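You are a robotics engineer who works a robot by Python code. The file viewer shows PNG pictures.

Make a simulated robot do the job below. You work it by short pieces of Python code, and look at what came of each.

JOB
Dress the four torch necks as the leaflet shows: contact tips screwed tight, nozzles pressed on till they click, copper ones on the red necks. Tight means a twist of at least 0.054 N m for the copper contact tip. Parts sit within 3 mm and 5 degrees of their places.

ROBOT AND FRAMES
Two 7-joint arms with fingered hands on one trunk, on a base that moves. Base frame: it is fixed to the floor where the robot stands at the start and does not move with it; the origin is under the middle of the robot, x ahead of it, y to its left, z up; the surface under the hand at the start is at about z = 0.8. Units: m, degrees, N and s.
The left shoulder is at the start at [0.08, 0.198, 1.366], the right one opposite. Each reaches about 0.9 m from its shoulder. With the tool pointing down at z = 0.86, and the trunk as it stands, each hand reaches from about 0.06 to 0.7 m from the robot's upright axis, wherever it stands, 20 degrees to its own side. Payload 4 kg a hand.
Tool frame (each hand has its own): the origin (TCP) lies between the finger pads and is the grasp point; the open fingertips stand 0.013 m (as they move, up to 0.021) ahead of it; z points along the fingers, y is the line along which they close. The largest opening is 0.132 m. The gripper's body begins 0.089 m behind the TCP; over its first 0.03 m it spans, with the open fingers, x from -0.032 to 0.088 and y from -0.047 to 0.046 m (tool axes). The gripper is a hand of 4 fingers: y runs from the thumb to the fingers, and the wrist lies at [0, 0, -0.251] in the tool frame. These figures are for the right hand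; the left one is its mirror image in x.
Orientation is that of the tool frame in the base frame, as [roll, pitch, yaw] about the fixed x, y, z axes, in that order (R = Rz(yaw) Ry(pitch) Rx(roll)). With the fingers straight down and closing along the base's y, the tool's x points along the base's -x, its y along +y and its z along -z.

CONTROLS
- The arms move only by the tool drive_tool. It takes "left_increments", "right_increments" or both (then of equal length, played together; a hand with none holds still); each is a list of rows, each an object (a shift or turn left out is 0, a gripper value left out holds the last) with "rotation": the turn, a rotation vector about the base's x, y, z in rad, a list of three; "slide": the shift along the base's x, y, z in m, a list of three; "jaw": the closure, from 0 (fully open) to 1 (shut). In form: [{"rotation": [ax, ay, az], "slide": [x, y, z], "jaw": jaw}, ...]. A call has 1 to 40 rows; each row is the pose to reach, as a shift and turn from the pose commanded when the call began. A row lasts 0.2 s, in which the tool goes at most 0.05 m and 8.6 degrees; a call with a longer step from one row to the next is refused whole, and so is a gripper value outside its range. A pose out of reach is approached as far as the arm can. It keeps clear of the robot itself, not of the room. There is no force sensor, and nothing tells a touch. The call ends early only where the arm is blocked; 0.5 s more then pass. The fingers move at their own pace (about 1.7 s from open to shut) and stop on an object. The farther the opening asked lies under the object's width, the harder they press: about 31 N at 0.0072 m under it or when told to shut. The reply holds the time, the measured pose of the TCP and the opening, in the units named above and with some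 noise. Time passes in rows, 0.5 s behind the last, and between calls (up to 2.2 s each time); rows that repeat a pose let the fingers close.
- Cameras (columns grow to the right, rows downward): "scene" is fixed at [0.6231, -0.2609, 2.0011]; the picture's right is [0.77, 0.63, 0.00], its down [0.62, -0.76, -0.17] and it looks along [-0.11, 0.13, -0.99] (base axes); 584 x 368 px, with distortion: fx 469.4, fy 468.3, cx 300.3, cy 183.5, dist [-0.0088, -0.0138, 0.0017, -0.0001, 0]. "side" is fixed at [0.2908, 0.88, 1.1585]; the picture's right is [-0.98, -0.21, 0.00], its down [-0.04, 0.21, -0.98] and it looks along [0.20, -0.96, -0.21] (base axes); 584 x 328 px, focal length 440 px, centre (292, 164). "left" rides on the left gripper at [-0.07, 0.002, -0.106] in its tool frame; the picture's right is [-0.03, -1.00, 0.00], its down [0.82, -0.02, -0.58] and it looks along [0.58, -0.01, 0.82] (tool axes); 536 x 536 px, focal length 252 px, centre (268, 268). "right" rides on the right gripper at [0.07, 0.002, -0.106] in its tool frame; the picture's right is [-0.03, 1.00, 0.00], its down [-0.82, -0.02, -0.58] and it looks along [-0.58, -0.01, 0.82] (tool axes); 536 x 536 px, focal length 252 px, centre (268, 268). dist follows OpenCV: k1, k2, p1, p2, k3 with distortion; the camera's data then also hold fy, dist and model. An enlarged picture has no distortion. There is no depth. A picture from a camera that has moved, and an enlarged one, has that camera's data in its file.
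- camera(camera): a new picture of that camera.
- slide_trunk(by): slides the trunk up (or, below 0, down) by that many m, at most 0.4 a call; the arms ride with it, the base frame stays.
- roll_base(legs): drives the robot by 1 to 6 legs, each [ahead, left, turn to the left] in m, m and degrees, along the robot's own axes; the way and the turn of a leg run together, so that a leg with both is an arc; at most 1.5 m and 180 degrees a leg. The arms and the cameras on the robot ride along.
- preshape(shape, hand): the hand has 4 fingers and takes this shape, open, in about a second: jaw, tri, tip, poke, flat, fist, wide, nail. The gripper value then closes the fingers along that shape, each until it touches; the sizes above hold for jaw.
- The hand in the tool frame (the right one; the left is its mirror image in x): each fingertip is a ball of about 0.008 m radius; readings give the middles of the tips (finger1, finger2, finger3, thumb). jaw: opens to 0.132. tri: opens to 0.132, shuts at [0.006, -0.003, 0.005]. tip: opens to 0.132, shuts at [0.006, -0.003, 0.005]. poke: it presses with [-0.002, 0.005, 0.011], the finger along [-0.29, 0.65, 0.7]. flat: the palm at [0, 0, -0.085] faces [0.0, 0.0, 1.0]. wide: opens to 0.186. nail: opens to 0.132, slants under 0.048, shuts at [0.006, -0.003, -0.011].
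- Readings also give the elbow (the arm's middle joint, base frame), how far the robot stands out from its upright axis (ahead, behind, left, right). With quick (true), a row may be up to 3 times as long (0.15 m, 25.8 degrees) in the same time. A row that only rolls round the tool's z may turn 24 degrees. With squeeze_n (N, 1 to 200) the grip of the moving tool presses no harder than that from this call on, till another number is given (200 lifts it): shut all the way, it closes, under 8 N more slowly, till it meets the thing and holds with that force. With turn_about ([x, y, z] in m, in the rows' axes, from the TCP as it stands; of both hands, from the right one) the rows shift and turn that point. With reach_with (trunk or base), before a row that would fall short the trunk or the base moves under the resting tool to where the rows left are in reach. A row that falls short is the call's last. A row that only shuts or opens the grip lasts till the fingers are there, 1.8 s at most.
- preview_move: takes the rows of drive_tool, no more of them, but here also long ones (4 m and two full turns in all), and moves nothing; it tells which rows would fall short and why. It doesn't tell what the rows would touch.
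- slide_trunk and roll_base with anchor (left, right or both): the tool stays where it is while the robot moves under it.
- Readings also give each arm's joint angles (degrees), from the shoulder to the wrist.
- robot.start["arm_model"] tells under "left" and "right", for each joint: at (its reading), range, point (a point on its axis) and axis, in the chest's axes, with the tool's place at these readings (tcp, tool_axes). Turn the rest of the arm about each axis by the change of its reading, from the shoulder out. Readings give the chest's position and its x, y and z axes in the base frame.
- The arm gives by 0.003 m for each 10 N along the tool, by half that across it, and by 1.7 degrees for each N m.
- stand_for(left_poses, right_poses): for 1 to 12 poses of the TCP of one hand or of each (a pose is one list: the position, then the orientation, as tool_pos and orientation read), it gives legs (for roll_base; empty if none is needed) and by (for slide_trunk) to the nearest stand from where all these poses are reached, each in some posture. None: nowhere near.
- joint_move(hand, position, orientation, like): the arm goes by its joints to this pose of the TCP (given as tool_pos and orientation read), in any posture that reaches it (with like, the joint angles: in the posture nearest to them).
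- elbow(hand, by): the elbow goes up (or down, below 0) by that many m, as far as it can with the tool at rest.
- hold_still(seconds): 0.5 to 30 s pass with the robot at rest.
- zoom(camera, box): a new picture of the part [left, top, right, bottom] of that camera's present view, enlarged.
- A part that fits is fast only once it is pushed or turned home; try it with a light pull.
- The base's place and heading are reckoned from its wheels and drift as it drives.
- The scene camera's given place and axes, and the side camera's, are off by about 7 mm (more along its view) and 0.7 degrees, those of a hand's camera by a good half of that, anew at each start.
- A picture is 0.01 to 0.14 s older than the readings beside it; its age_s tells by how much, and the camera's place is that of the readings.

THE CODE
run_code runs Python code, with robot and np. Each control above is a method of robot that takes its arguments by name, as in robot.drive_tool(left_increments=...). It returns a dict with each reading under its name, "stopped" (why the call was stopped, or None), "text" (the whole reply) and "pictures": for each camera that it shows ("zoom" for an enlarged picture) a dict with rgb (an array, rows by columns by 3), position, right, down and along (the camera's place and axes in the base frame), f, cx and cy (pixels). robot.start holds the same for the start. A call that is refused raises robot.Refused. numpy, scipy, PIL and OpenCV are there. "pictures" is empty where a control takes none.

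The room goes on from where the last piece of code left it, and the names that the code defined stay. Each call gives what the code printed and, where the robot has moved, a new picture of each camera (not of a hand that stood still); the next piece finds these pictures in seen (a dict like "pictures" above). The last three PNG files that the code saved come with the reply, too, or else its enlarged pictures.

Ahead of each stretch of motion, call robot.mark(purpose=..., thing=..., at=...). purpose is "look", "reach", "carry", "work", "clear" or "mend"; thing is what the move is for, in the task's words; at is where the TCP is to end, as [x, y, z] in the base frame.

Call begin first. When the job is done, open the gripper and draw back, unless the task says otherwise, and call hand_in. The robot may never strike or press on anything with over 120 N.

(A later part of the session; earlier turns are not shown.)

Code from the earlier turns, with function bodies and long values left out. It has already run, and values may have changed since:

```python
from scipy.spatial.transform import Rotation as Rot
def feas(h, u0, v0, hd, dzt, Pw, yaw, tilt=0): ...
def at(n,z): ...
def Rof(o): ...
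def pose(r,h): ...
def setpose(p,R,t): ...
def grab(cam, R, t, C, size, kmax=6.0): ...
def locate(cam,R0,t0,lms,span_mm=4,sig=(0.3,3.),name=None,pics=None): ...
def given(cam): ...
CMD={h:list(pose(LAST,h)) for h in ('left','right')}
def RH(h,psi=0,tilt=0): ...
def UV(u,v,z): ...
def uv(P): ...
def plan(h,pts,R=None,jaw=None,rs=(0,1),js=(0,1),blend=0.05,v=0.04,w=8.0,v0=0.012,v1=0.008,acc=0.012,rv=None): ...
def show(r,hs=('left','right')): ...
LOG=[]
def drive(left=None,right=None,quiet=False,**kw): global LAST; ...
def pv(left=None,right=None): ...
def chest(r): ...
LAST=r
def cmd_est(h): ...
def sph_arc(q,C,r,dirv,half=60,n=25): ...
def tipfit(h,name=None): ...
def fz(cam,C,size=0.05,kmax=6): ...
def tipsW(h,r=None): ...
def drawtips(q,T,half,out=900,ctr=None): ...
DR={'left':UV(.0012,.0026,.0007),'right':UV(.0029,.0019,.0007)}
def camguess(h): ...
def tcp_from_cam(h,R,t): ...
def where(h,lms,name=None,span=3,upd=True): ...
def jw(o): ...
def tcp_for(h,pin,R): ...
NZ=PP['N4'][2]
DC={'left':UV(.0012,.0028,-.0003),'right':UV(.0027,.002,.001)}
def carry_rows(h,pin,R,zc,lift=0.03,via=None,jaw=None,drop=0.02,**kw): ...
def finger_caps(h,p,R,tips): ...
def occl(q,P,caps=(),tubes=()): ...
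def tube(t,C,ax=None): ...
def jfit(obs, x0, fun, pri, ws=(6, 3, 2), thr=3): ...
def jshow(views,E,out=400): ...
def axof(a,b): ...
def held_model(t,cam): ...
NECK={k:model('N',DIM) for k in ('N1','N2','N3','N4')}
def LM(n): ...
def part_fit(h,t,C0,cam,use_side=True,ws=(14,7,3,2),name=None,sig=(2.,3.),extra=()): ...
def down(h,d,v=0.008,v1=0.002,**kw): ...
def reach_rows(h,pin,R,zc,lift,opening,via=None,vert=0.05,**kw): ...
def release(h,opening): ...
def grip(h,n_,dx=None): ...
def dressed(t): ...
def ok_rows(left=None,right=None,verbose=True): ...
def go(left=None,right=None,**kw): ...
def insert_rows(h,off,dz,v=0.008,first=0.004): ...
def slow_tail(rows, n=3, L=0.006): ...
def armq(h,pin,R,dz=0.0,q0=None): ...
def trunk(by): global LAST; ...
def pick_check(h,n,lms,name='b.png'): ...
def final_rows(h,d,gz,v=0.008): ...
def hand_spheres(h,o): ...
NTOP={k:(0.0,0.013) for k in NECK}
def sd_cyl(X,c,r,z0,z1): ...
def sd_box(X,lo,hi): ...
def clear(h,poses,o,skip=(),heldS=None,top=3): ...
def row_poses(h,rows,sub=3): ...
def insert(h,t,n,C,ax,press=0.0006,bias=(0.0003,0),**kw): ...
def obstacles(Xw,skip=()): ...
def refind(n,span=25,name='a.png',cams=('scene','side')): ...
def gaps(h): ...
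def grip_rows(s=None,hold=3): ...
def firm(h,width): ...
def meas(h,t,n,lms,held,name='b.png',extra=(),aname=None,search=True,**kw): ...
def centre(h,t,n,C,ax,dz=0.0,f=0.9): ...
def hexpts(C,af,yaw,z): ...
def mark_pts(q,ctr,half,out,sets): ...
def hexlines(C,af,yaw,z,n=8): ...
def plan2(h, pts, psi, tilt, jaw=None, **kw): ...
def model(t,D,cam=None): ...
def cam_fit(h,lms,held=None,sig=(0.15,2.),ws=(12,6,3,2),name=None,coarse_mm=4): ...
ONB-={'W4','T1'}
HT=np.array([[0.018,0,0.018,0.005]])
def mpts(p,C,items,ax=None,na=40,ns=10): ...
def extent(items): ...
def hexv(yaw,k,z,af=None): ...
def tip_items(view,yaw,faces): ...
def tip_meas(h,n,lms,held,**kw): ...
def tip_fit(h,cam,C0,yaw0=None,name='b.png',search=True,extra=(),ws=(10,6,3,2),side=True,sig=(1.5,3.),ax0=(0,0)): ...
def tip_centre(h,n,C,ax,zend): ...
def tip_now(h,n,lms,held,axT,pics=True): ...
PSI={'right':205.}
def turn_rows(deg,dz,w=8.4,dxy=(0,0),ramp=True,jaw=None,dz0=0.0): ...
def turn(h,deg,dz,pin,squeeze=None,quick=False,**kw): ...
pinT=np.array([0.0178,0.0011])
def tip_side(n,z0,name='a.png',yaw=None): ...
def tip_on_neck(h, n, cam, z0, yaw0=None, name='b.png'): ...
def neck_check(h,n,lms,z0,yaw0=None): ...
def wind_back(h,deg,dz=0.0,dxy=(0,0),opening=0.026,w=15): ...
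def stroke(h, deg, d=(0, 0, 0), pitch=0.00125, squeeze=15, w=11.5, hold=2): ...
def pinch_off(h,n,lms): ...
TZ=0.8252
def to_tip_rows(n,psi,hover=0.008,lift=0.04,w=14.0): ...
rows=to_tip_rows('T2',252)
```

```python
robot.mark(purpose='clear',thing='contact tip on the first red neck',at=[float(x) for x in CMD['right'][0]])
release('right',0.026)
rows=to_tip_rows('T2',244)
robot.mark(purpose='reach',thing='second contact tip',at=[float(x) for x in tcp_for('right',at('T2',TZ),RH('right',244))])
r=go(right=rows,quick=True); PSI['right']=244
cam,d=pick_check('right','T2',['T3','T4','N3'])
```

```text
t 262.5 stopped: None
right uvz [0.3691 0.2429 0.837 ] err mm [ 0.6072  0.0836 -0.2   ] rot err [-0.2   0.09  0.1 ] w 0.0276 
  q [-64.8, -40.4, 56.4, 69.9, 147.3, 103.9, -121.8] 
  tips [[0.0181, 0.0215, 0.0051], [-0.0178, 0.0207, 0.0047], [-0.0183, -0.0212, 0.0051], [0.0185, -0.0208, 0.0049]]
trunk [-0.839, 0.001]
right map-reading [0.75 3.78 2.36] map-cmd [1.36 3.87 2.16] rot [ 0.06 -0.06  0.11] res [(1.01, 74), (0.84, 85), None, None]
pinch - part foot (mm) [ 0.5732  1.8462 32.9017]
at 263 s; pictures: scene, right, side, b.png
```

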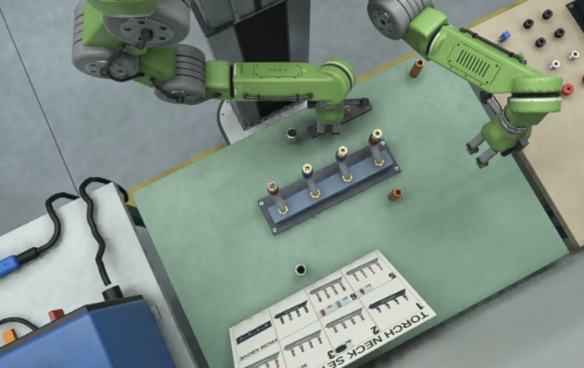

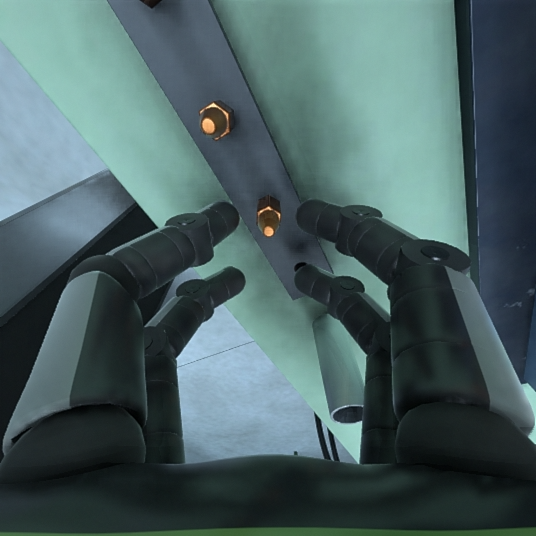

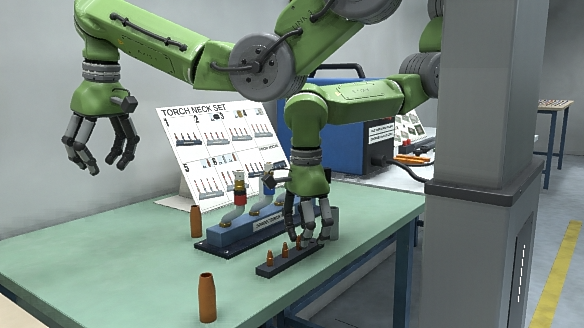

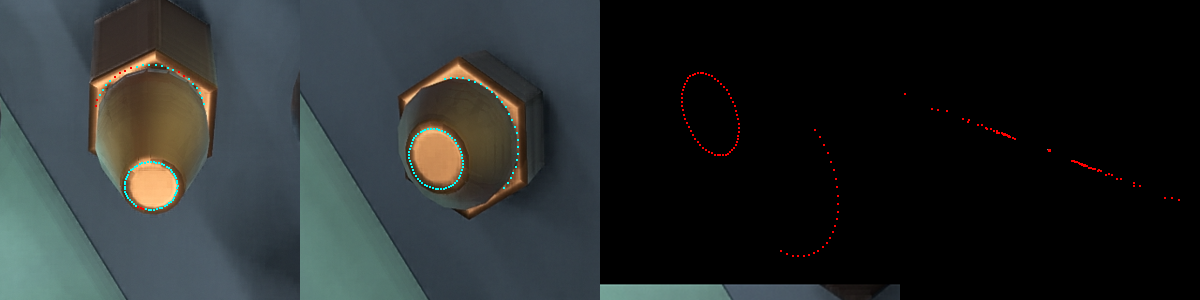

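```python
h='right'
def tip_grip(d,gz=0.0246):
    d=d.copy(); d[:2]+=0.7*uv(CMD['right'][1][:,1])[:2]
    rows=final_rows('right',d,gz,v=0.004); rows+=[dict(rows[-1],jaw=1.0)]*4
    r=go(right=rows,squeeze_n=8); firm('right',11.5); return r
r=tip_grip(d)
cam,d=pick_check('right','T2',['T3'])
```

```text
t 265.2 stopped: None
right uvz [0.3677 0.2423 0.8288] err mm [ 0.4467  0.9963 -0.0983] rot err [-0.06  0.08  0.1 ] w 0.0069 
  q [-64.8, -39.8, 55.1, 69.3, 148.2, 102.1, -121.0] 
  tips [[0.0183, 0.0113, 0.0058], [-0.0183, 0.0059, 0.0043], [-0.0174, -0.0064, 0.0054], [0.0192, -0.0119, 0.0047]]
trunk [-0.839, 0.001]
right gaps 7.2 -3.7
right map-reading [1.29 3.2  1.74] map-cmd [1.74 4.2  1.64] rot [ 0.09  0.07 -0.19] res [(1.03, 53), (0.66, 84)]
pinch - part foot (mm) [-0.3534  0.7018 24.1245]
at 265 s; pictures: scene, right, side, b.png
```

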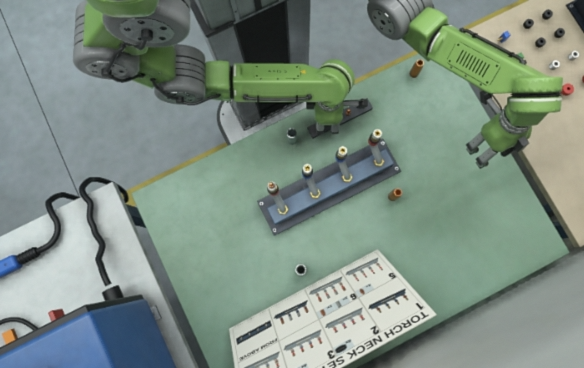

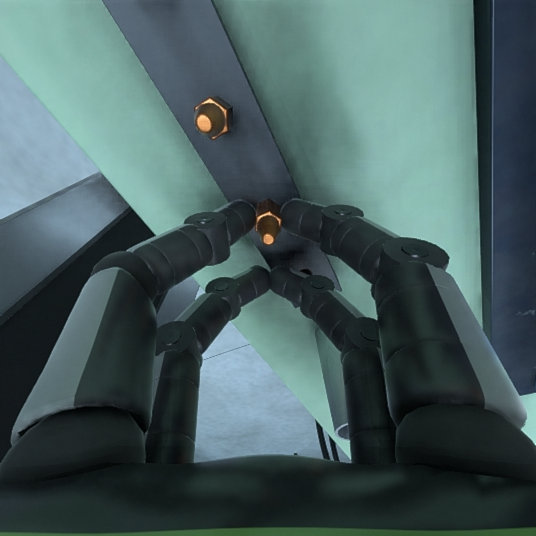

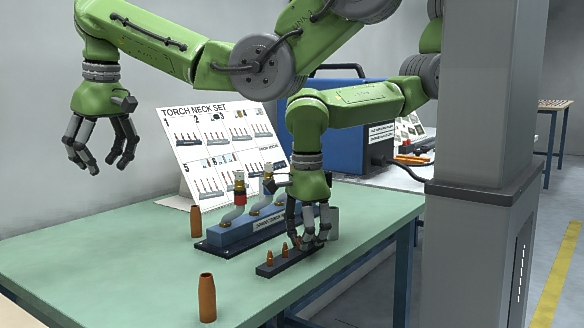

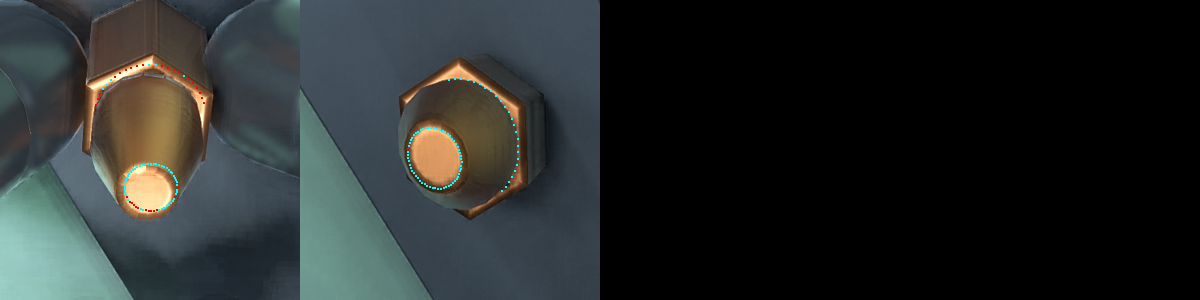

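```python
h='right'
DC['right']=UV(0.0019,0.0031,0.0014)
def tip_carry_rows(n,psi):
    R=RH('right',psi); pin=at(n,NZ+0.026)-R@np.array([0,0.0005,0])
    rows=carry_rows('right',pin,R,NZ+0.045,lift=0.09,drop=0.012,v=0.03)
    return slow_tail(rows,2)
rows=tip_carry_rows('N2',222); print(len(rows),ok_rows(right=rows))
c=clear(h,row_poses(h,rows),0.008,skip=('T2','rack'),heldS=np.array([[0.018,0,0.02,0.005]]),top=5); print(c)
assert c[0][1]>=3
robot.mark(purpose='carry',thing='second contact tip',at=[float(x) for x in tcp_for(h,at('N2',NZ+0.015),RH(h,222))])
r=go(right=rows); PSI[h]=222; ONB.discard('T2')
C,ax,yaw,held,cam=tip_meas(h,'N2',['N3','N1'],np.array([0.018,0.001,-0.0145]))
```

```text
17 True
[('N2', 6, 50), ('T3', 24, 0), ('N1', 32, 50), ('G1', 46, 0), ('N3', 47, 9)]
t 268.9 stopped: None
right uvz [0.4721 0.1139 1.0008] err mm [0.1761 0.4949 1.1217] rot err [ 0.13 -0.07  0.2 ] w 0.0072 
  q [-27.8, -60.5, 81.0, 86.2, 129.2, 135.8, -155.1] 
  tips [[0.0179, 0.012, 0.0048], [-0.0183, 0.0059, 0.0043], [-0.0174, -0.0048, 0.0037], [0.0189, -0.0125, 0.0045]]
trunk [-0.839, 0.001]
right map-reading [2.31 2.28 0.94] map-cmd [2.49 2.77 2.06] rot [-0.09  0.02 -0.04] res [(0.99, 60), (0.41, 129), (1.63, 11)]
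tip: tilt u,v [-1.08  0.86] yaw 29.2 in tool [ 17.46  -0.05 -16.29] res [(0.66, 112), (0.23, 41)] [(np.float32(11.5), 29), (np.float32(11.1), 33), (np.float32(10.8), 23), (np.float32(10.7), 38)]
  thread end-neck [ 0.49 -0.82 10.47] hex foot-neck [ 0.34 -0.7  18.46]
at 269 s; pictures: scene, right, side, b.png
```

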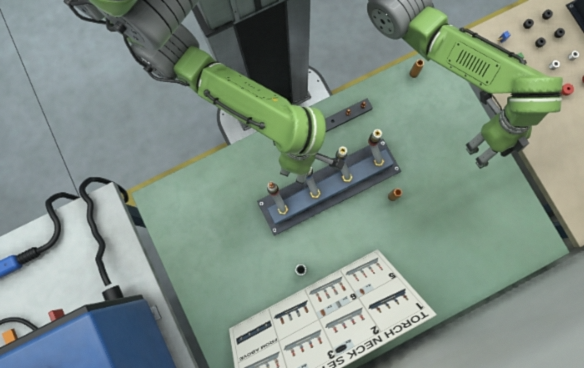

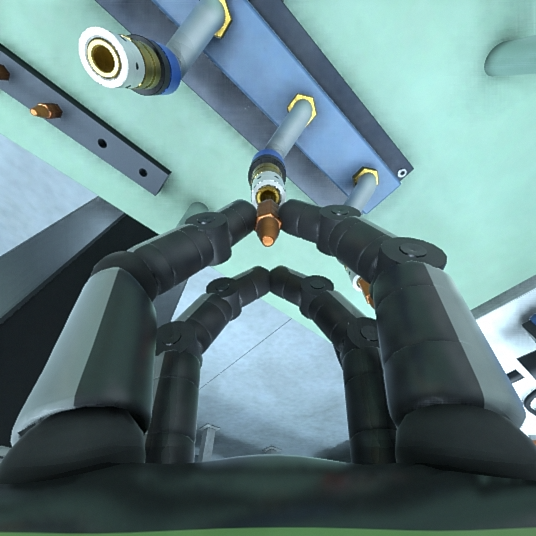

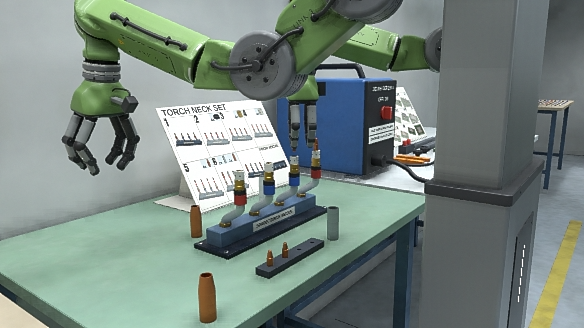

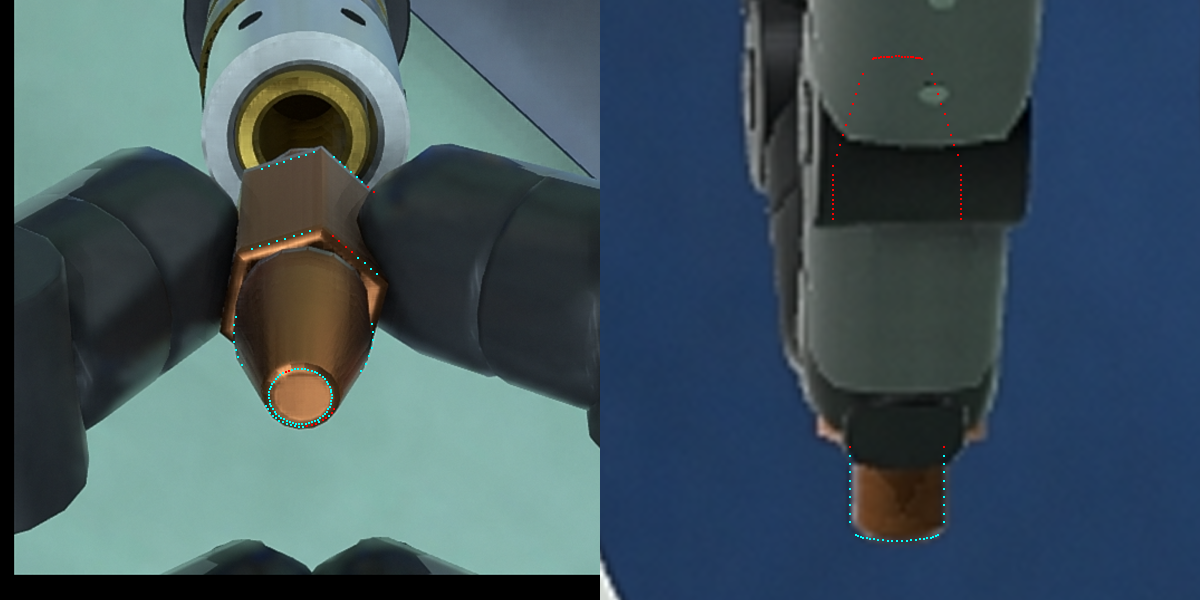

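```python
NECK['N1']=dressed('T')
axT=cam[1].T@ax
r=tip_centre(h,'N2',C,ax,0.0022)
C,ax,cam=tip_now(h,'N2',['N3'],held,axT)
```

```text
t 270.8 stopped: None
right uvz [0.4731 0.114  0.9919] err mm [ 1.6998 -0.1774  0.488 ] rot err [ 0.03 -0.1   0.2 ] w 0.0072 
  q [-27.9, -59.4, 79.1, 86.2, 130.3, 134.1, -153.9] 
  tips [[0.0179, 0.012, 0.0048], [-0.0183, 0.0059, 0.0043], [-0.0174, -0.0048, 0.0037], [0.0189, -0.0125, 0.0045]]
trunk [-0.839, 0.001]
right map-reading [1.5  3.13 0.53] map-cmd [3.2  2.95 1.02] rot [-0.05 -0.08  0.06] res [(0.55, 44), (0.41, 130)]
  if unslipped: thread end-neck [0.77 0.13 1.17] hex foot [0.6  0.26 9.17] gaps (np.float64(8.5), np.float64(-5.3))
at 271 s; pictures: scene, right, side, b.png
```

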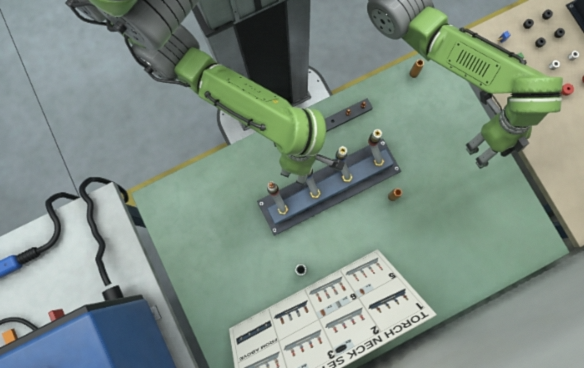

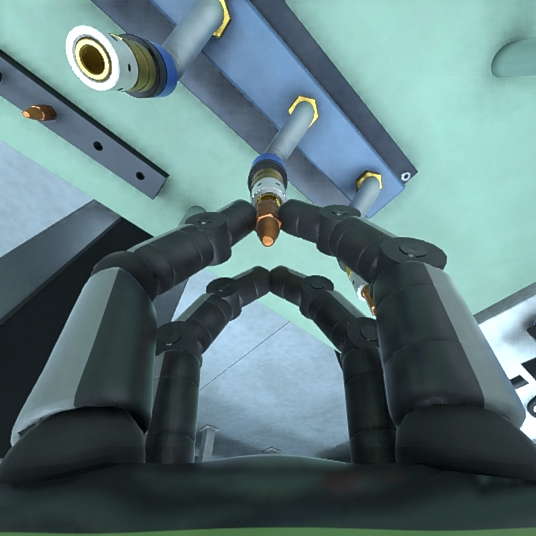

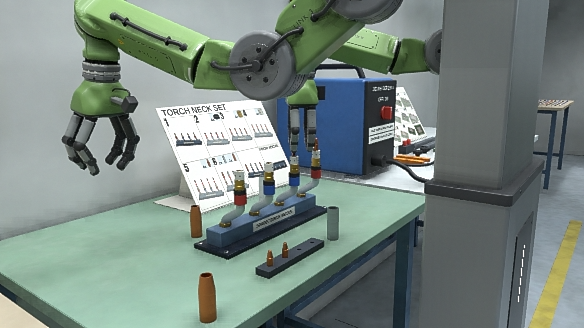

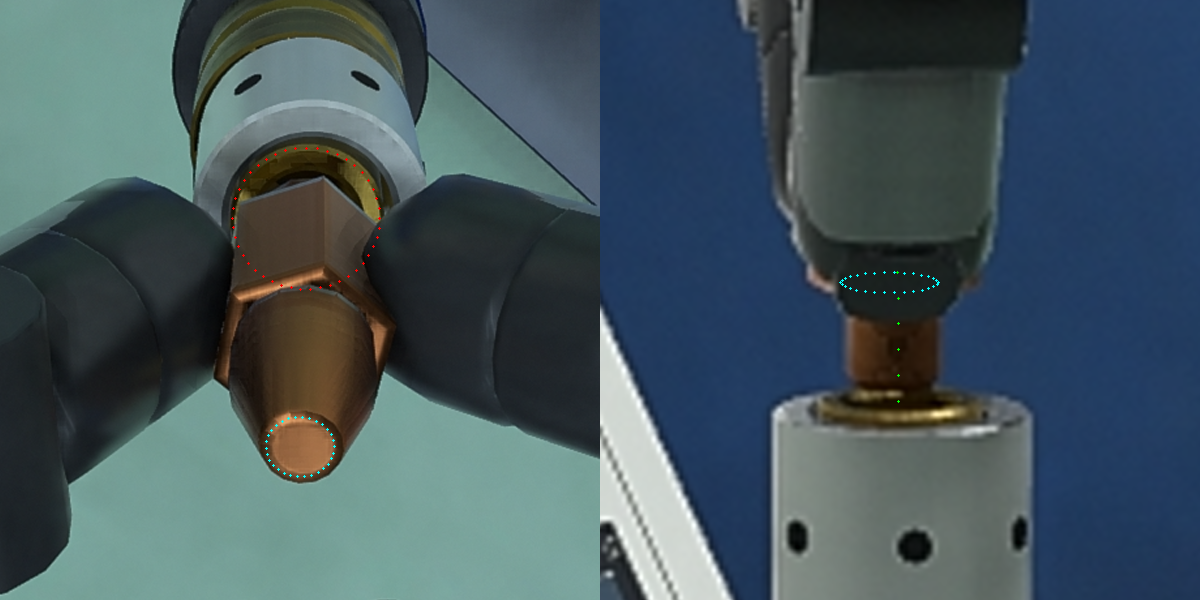

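```python
s=UV(-0.0006,-0.0001,0); rows=[{'slide':[s[0]*a,s[1]*a,-z*1e-3]} for a,z in ((0.6,0.1),(1,0.4),(1,1.2),(1,2.3),(1,3.5),(1,4.5),(1,5.2))]
r=go(right=rows)
C,ax,cam=tip_now(h,'N2',['N3'],held,axT)
```

```text
t 272.7 stopped: None
right uvz [0.4729 0.1133 0.988 ] err mm [ 2.0962 -0.8315  1.788 ] rot err [ 0.03 -0.1   0.2 ] w 0.0069 
  q [-27.9, -59.2, 78.0, 86.6, 131.0, 133.1, -153.2] 
  tips [[0.0179, 0.0117, 0.0046], [-0.0184, 0.0068, 0.0049], [-0.0179, -0.0055, 0.0048], [0.0176, -0.0112, 0.0041]]
trunk [-0.839, 0.001]
right map-reading [0.29 2.76 0.35] map-cmd [2.39 1.93 2.14] rot [-0.02 -0.09  0.08] res [(0.63, 45), (0.43, 131)]
  if unslipped: thread end-neck [-0.62 -0.99 -2.89] hex foot [-0.79 -0.87  5.1 ] gaps (np.float64(6.9), np.float64(-3.7))
at 273 s; pictures: scene, right, side, b.png
```

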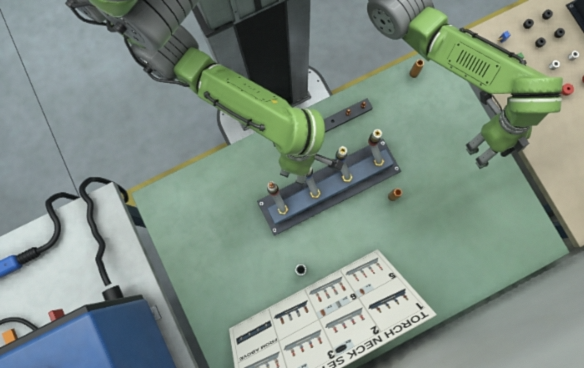

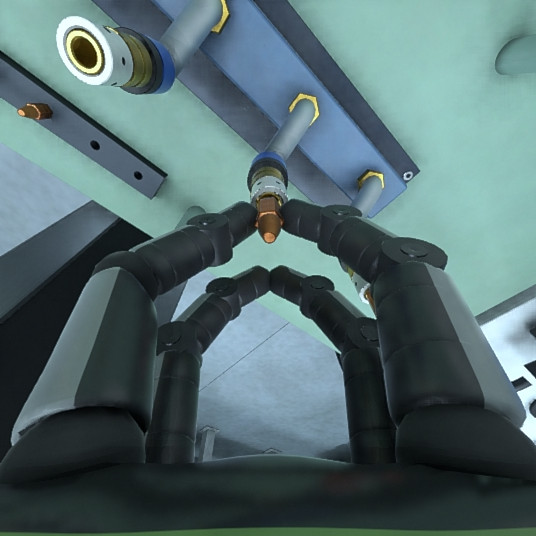

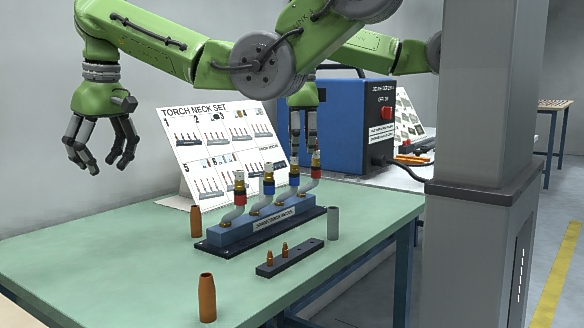

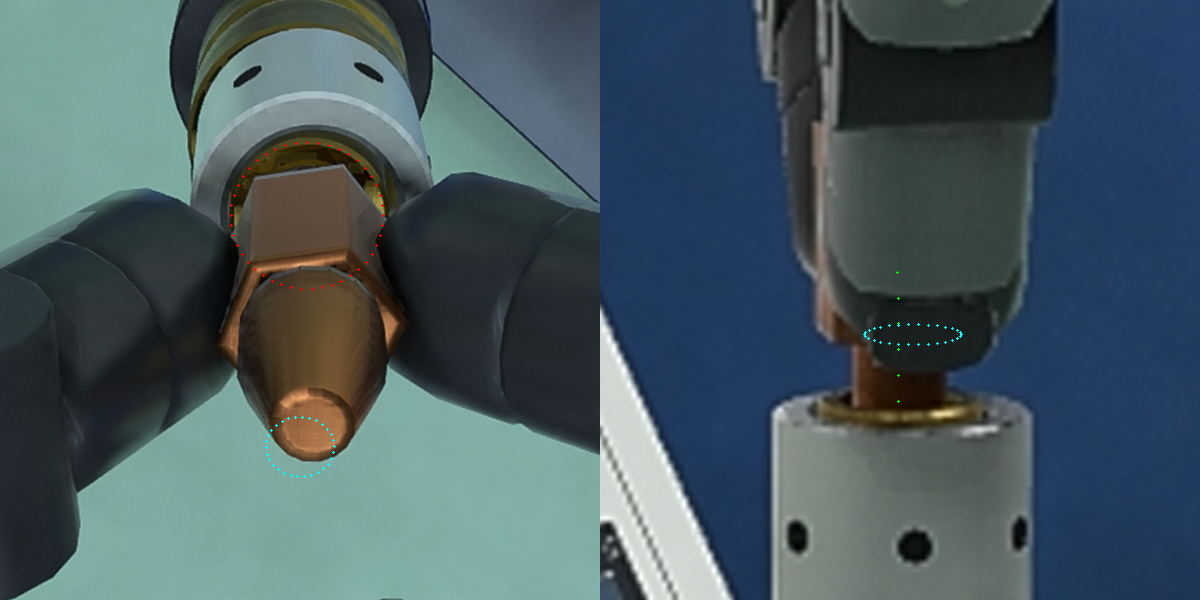

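```python
def stroke0(h,deg,d=(0,0,0),pitch=0.00125,squeeze=15,w=10.5):
    pin=np.r_[pinT[0],pinT[1],0]; ta=(CMD[h][1]@pin).tolist(); d=np.array(d,float)
    rows=turn_rows(deg,deg/360*pitch,w=w)
    for i,x in enumerate(rows): x['slide']=(np.array(x['slide'])+d*min(1,(i+1)/3)).tolist()
    t=robot.preview_move(**{h+'_increments':rows},turn_about=ta)['text']
    if 'every row is in reach' not in t: raise RuntimeError(t)
    r=drive(**{h:rows},turn_about=ta,quick=True,squeeze_n=squeeze); PSI[h]+=deg
    if r['stopped'] or np.linalg.norm(pose(r,h)[0]-CMD[h][0])>0.01: raise RuntimeError(r['text'])
    return r
z,yw0,d,cam=neck_check(h,'N2',['N3'],0.005)
print(LAST["right joints allow a turn about the tool's z of"])
robot.mark(purpose='work',thing='contact tip on the first blue neck',at=[float(x) for x in tcp_for(h,at('N2',NZ+0.012),RH(h,-115))])
r=stroke0(h,-335,UV(-d[0]*0.6e-3,-d[1]*0.6e-3,0))
print(r["right joints allow a turn about the tool's z of"])
z,yw,d,cam=neck_check(h,'N2',['N3'],0.0039)
```

```text
right map-reading [0.3  2.76 0.39] map-cmd [2.4  1.93 2.18] rot [-0.02 -0.08  0.08] res [(0.63, 45), (0.45, 131)]
  tip on neck: hex foot z 4.76 play [ 0.01 -0.01] yaw 9.8 yaw-psi 27.8 [(1.02, 110)]
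  pinch-neck top [-0.35 -1.   13.34] gaps (np.float64(6.9), np.float64(-3.7))
[350.0, -20.0]
t 280.0 stopped: None
right uvz [0.4767 0.1092 0.9841] err mm [-0.3511 -0.6765 -0.9488] rot err [ 0.07 -0.07 -0.5 ] w 0.0045 
  q [-26.5, -37.3, 46.5, 107.2, 112.1, 157.0, 162.2] 
  tips [[0.0179, 0.0117, 0.0046], [-0.0177, 0.005, 0.0037], [-0.0178, -0.005, 0.0036], [0.0178, -0.0095, 0.0045]]
trunk [-0.839, 0.001]
[10.0, -350.0]
right map-reading [2.19 2.28 2.79] map-cmd [1.84 1.6  1.84] rot [ 0.02  0.07 -0.13] res [(0.51, 44), (0.23, 33)]
  tip on neck: hex foot z 4.25 play [ 0.01 -0.  ] yaw 45.7 yaw-psi 38.7 [(1.14, 104)]
  pinch-neck top [-0.59 -0.8  11.85] gaps (np.float64(5.2), np.float64(-6.0))
at 280 s; pictures: scene, right, side, b.png, a.png
```

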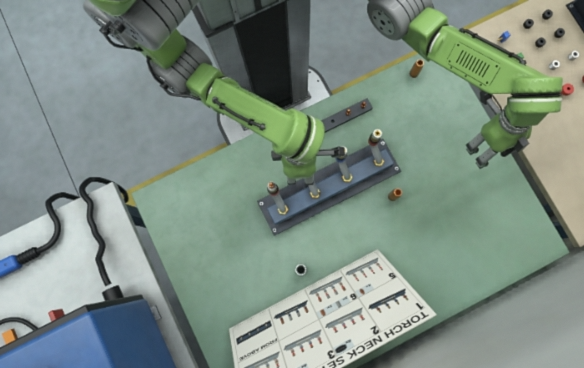

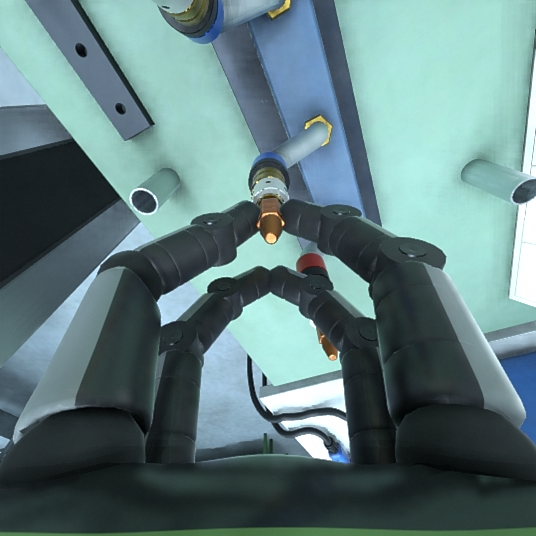

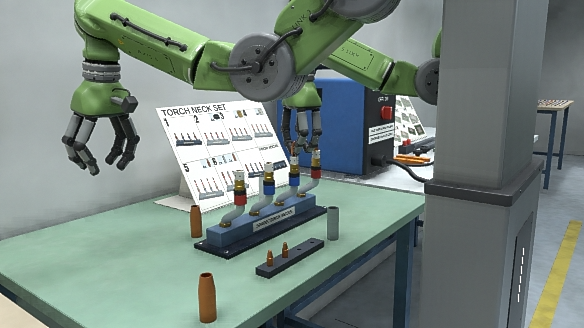

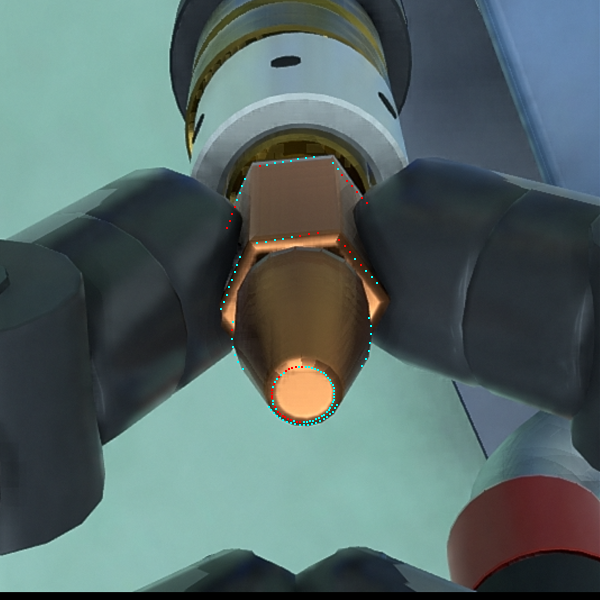

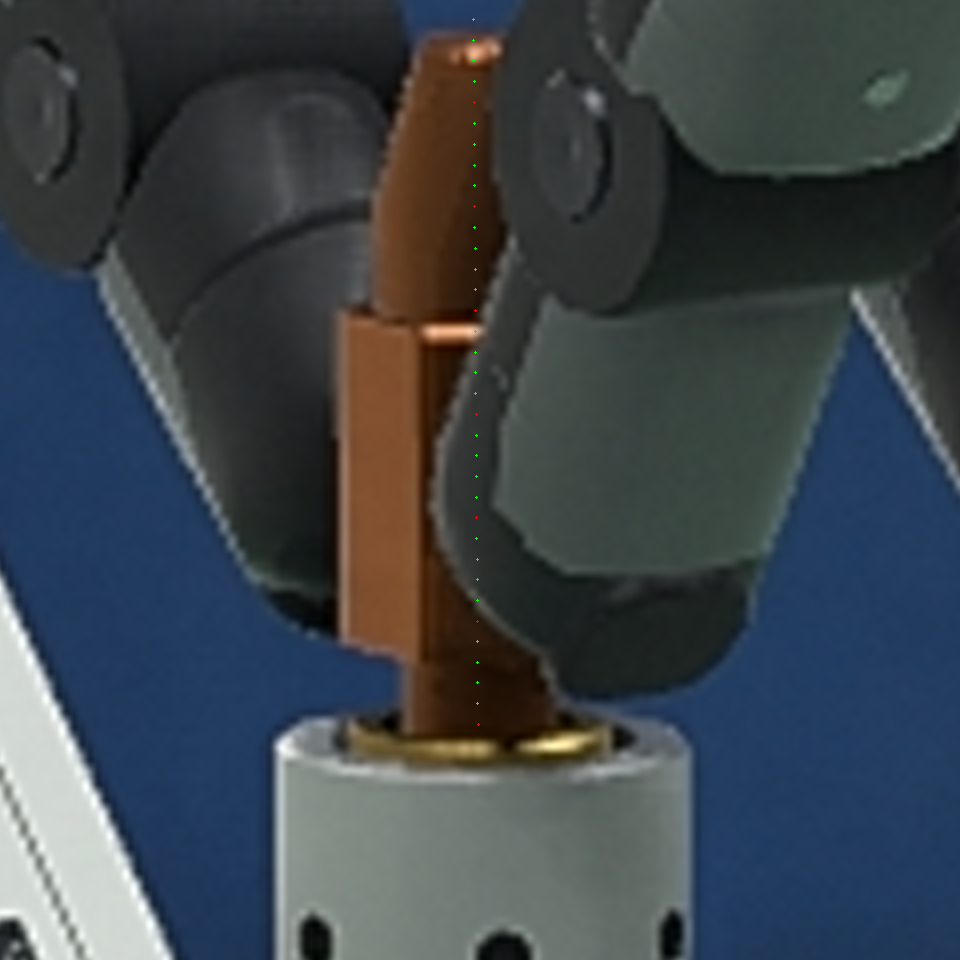

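```python
def cycle(n,lms,back,fwd,zfoot,squeeze=15,dz=0.001,zp=12.0,w=11.5,pitch=0.00125):
    h='right'; wind_back(h,back,dz=dz)
    d,cam=pinch_off(h,n,lms); assert np.abs(d[:2]).max()<3.5
    dd=UV(-d[0]*0.8e-3,-d[1]*0.8e-3,float(np.clip(zp-d[2],-1.5,1.5))*1e-3)
    r=stroke(h,-fwd,dd,squeeze=squeeze,w=w,pitch=pitch)
    assert 2<gaps(h)[0]<9, gaps(h)
    return neck_check(h,n,lms,zfoot)
robot.mark(purpose='work',thing='contact tip on the first blue neck',at=[float(x) for x in CMD[h][0]])
YW=[yw0,yw]
for zf in (0.0028,0.0017,0.0007):
    z,yw,d,cam=cycle('N2',['N3'],305,305,zf,zp=12.3); YW.append(yw)
print(np.round(np.array(YW)%60,1))
```

```text
t 286.0 stopped: None
right uvz [0.4675 0.1261 0.9847] err mm [ 0.1176  2.8937 -1.3488] rot err [0.02 0.1  0.2 ] w 0.0249 
  q [-30.6, -56.4, 74.8, 88.1, 129.4, 135.3, -122.1] 
  tips [[0.0185, 0.0211, 0.0046], [-0.0184, 0.0208, 0.005], [-0.0182, -0.0213, 0.0054], [0.0176, -0.0211, 0.0052]]
trunk [-0.839, 0.001]
right map-reading [1.89 0.83 1.79] map-cmd [2.01 3.72 0.44] rot [-0.04 -0.03  0.16] res [(1.42, 44), (0.59, 131)]
  pinch-neck top [-0.53  1.37 11.37] gaps (np.float64(26.2), np.float64(26.1))
t 293.7 stopped: None
right uvz [0.4776 0.1103 0.9849] err mm [ 0.1548  1.5053 -1.0187] rot err [-0.07 -0.07 -0.3 ] w 0.0038 
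  q [-26.4, -35.2, 42.9, 109.0, 111.0, 158.1, 161.1] 
  tips [[0.0182, 0.0108, 0.0051], [-0.017, 0.0051, 0.0038], [-0.018, -0.0049, 0.0041], [0.0192, -0.0099, 0.0048]]
trunk [-0.839, 0.001]
right map-reading [1.51 0.5  2.43] map-cmd [1.66 2.01 1.41] rot [-0.03  0.   -0.03] res [(0.6, 44), (0.16, 32)]
  tip on neck: hex foot z 3.72 play [ 0.01 -0.  ] yaw 27.6 yaw-psi 20.6 [(0.85, 92)]
  pinch-neck top [-0.36 -1.49 12.24] gaps (np.float64(4.7), np.float64(-6.0))
t 300.0 stopped: None
right uvz [0.4669 0.1219 0.9878] err mm [-0.9341 -0.1536  0.8813] rot err [ 0.02  0.1  -0.  ] w 0.0265 
  q [-30.1, -63.4, 84.5, 81.5, 133.8, 128.7, -117.9] 
  tips [[0.0183, 0.0211, 0.0048], [-0.0181, 0.0212, 0.0055], [-0.0188, -0.0203, 0.0051], [0.0179, -0.0213, 0.0052]]
trunk [-0.839, 0.001]
right map-reading [2.2  2.85 0.19] map-cmd [1.27 2.7  1.07] rot [-0.03 -0.01  0.06] res [(0.37, 45), (0.49, 131)]
  pinch-neck top [-0.84 -0.78 12.87] gaps (np.float64(26.4), np.float64(25.5))
t 308.0 stopped: None
right uvz [0.4793 0.1096 0.9846] err mm [ 1.1152  0.2019 -0.6891] rot err [-0.13  0.15 -0.1 ] w 0.0031 
  q [-26.5, -37.2, 47.4, 106.2, 110.7, 158.5, 160.4] 
  tips [[0.0183, 0.012, 0.0052], [-0.018, 0.0068, 0.0052], [-0.0179, -0.0025, 0.0047], [0.0194, -0.0093, 0.0051]]
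trunk [-0.835, 0.005]
right map-reading [0.29 2.26 1.86] map-cmd [1.41 2.46 1.17] rot [-0.    0.   -0.09] res [(0.37, 43), (0.19, 32)]
  tip on neck: hex foot z 2.54 play [ 0.02 -0.01] yaw 28.9 yaw-psi 21.9 [(0.85, 93)]
  pinch-neck top [-0.03 -0.39 11.32] gaps (np.float64(5.3), np.float64(-6.7))
t 314.3 stopped: None
right uvz [0.4674 0.1227 0.9871] err mm [-1.0892  0.0111  0.8109] rot err [-0.14 -0.17  0.1 ] w 0.0264 
  q [-30.0, -57.1, 75.8, 88.2, 129.0, 135.9, -123.0] 
  tips [[0.018, 0.0217, 0.0049], [-0.0183, 0.0209, 0.0041], [-0.0178, -0.0207, 0.0048], [0.0191, -0.0213, 0.0047]]
trunk [-0.835, 0.005]
right map-reading [ 2.07  2.09 -0.31] map-cmd [0.98 2.1  0.5 ] rot [-0.11 -0.06  0.11] res [(0.34, 45), (0.52, 132)]
  pinch-neck top [-0.44 -0.74 11.74] gaps (np.float64(27.0), np.float64(25.6))
t 322.0 stopped: None
right uvz [0.4777 0.1092 0.9853] err mm [-0.8163 -0.7892 -0.4898] rot err [ 0.21 -0.08 -0.2 ] w 0.0036 
  q [-26.5, -37.4, 47.0, 106.7, 112.4, 156.7, 162.0] 
  tips [[0.018, 0.0123, 0.0051], [-0.0174, 0.0054, 0.0034], [-0.0183, -0.0059, 0.0034], [0.0187, -0.0087, 0.0053]]
trunk [-0.835, 0.005]
right map-reading [1.6  2.67 1.46] map-cmd [0.78 1.88 0.97] rot [ 0.03  0.09 -0.18] res [(0.51, 43), (0.66, 33)]
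  tip on neck: hex foot z 1.22 play [ 0.01 -0.01] yaw 25.5 yaw-psi 18.5 [(1.09, 93)]
  pinch-neck top [-0.29 -0.33 11.75] gaps (np.float64(5.0), np.float64(-4.7))
[ 9.8 45.7 27.6 28.9 25.5]
at 322 s; pictures: scene, side, b.png, a.png
```

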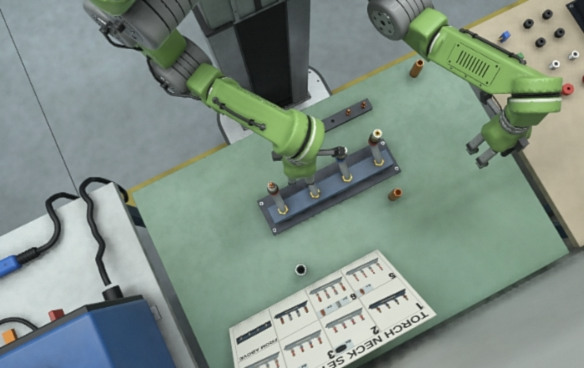

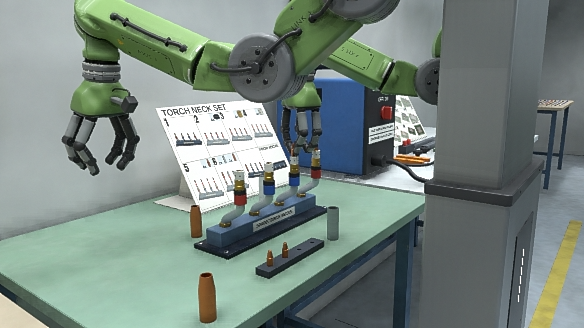

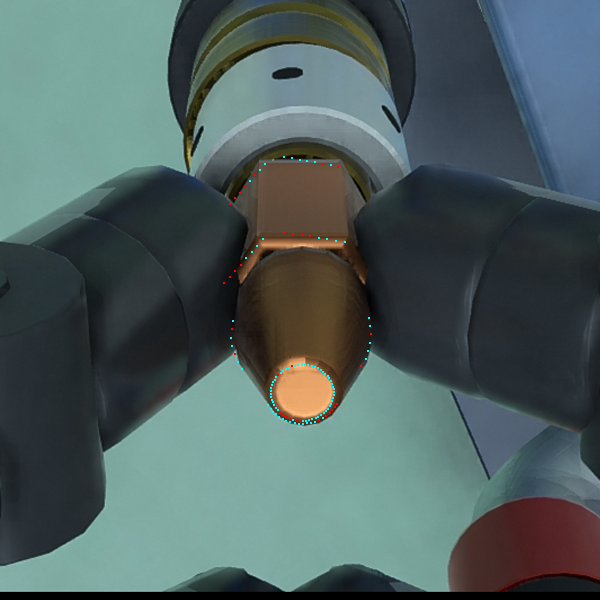

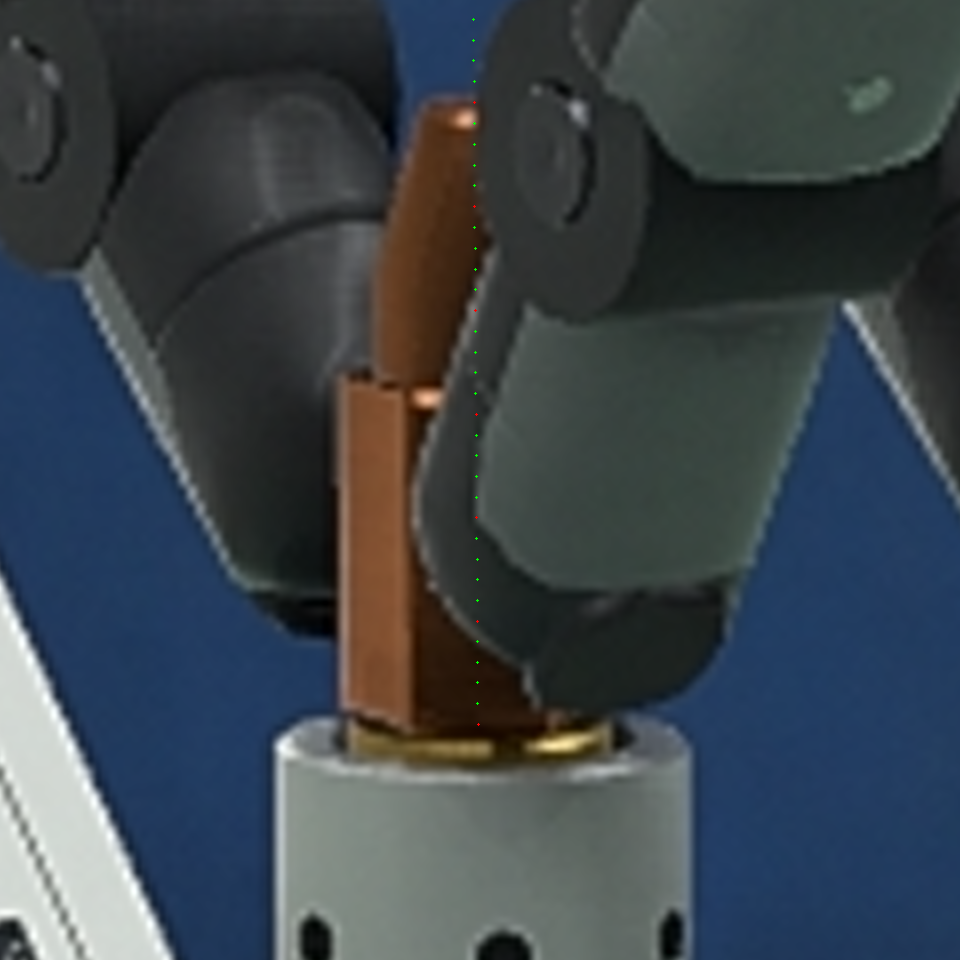

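```python
def twist_state():
    T=np.array(LAST['right_fingertips']); R=pose(LAST,'right')[1]
    e=np.degrees(Rot.from_matrix(R@CMD['right'][1].T).as_rotvec()[2])
    print('  finger skew mm',round((T[0,0]-T[3,0])*1e3,1),'wrist lag deg',round(e,2),'gaps',gaps('right'))
robot.mark(purpose='work',thing='contact tip on the first blue neck',at=[float(x) for x in CMD[h][0]])
z,yw,d,cam=cycle('N2',['N3'],280,180,0.0002,squeeze=20,zp=11.6,w=10,dz=0.0005); twist_state()
```

```text
t 327.8 stopped: None
right uvz [0.4698 0.1315 0.9874] err mm [0.4504 0.5401 1.1102] rot err [-0.08  0.06  0.2 ] w 0.0255 
  q [-31.8, -61.6, 84.2, 81.0, 132.5, 130.6, -92.7] 
  tips [[0.0182, 0.0203, 0.0047], [-0.0179, 0.0218, 0.0043], [-0.0189, -0.0209, 0.005], [0.0183, -0.0205, 0.005]]
trunk [-0.835, 0.005]
right map-reading [2.49 0.52 1.94] map-cmd [2.94 1.06 3.05] rot [ 0.01 -0.01  0.06] res [(1.5, 27), (0.26, 28)]
  pinch-neck top [ 1.87 -1.14 14.26] gaps (np.float64(24.8), np.float64(26.7))
t 333.8 stopped: None
right uvz [0.5033 0.12   0.9848] err mm [ 1.25   -1.7818  0.6352] rot err [-0.08  0.06  0.1 ] w 0.0031 
  q [-26.3, -37.0, 55.8, 95.6, 116.1, 152.3, 65.6] 
  tips [[0.0184, 0.0128, 0.0055], [-0.0178, 0.0033, 0.004], [-0.0176, -0.0049, 0.0032], [0.0182, -0.0091, 0.0048]]
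trunk [-0.831, 0.009]
right map-reading [2.6  2.46 0.8 ] map-cmd [3.85 0.68 1.43] rot [-0.17  0.   -0.09] res [(0.26, 45), (0.5, 127)]
  tip on neck: hex foot z -0.24 play [0.01 0.01] yaw 34.3 yaw-psi 47.3 [(1.39, 93)]
  pinch-neck top [ 1.27 -0.71 10.46] gaps (np.float64(5.9), np.float64(-7.8))
  finger skew mm 0.2 wrist lag deg 0.1 gaps (np.float64(5.9), np.float64(-7.8))
at 334 s; pictures: scene, right, side, b.png, a.png
```

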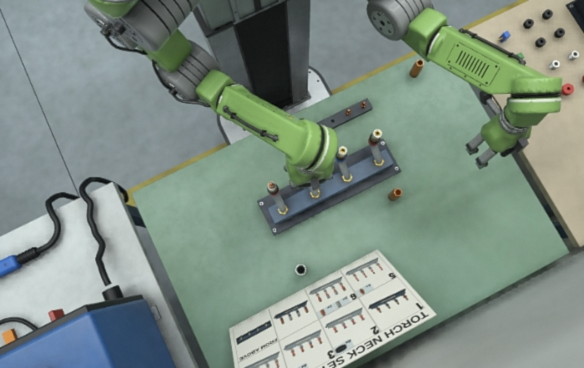

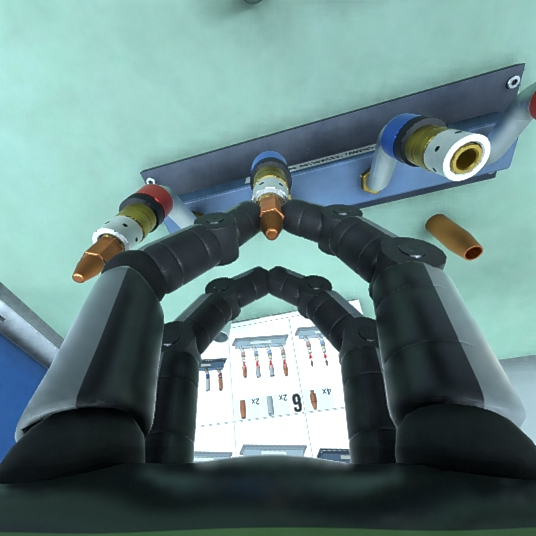

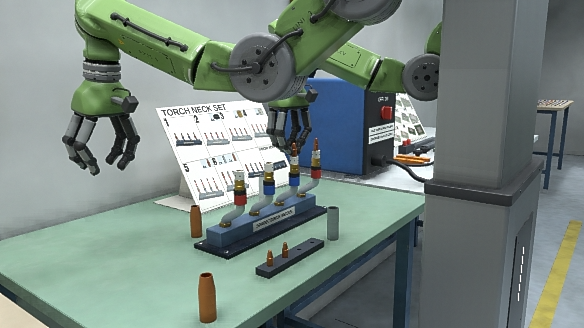

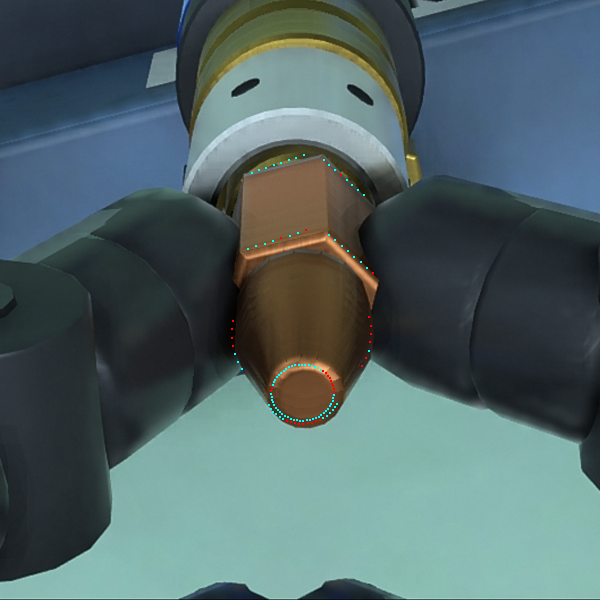

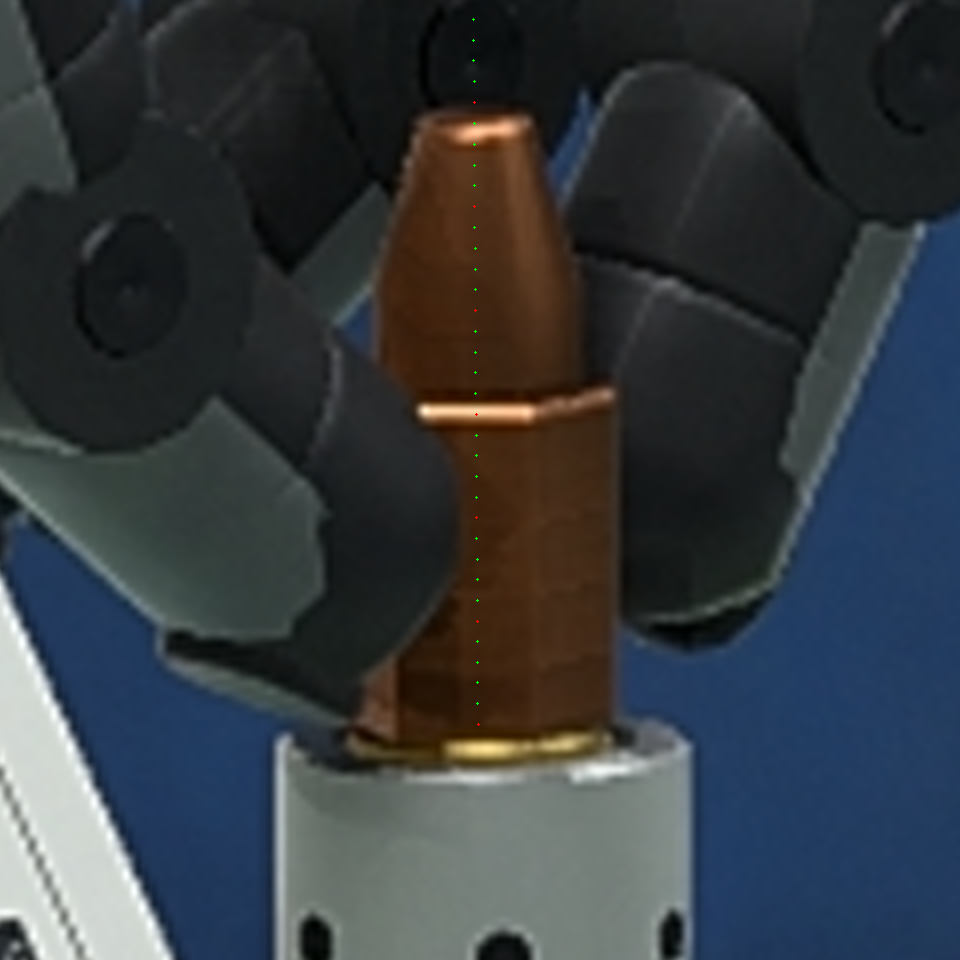

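```python
r=stroke0(h,-22,UV(-d[0]*0.7e-3,-d[1]*0.7e-3,0),pitch=0,squeeze=20,w=5)
z,yw,d,cam=neck_check(h,'N2',['N3'],0.0); twist_state()
```

```text
t 335.6 stopped: None
right uvz [0.5001 0.1135 0.985 ] err mm [ 2.0797 -2.6745  0.8352] rot err [ 0.04  0.14 -0.1 ] w 0.0031 
  q [-25.4, -35.3, 51.1, 100.0, 112.6, 156.4, 83.3] 
  tips [[0.0184, 0.0128, 0.0055], [-0.0178, 0.0033, 0.004], [-0.0176, -0.0049, 0.0032], [0.0166, -0.0083, 0.005]]
trunk [-0.831, 0.009]
right map-reading [2.13 2.48 0.57] map-cmd [ 4.2  -0.19  1.4 ] rot [-0.09  0.02 -0.02] res [(0.4, 46), (0.56, 129)]
  tip on neck: hex foot z -0.69 play [0.03 0.04] yaw 18.4 yaw-psi 53.4 [(1.09, 95)]
  pinch-neck top [ 0.75 -1.01 10.49] gaps (np.float64(5.1), np.float64(-7.8))
  finger skew mm 1.8 wrist lag deg -0.1 gaps (np.float64(5.1), np.float64(-7.8))
at 336 s; pictures: scene, right, side, b.png, a.png
```

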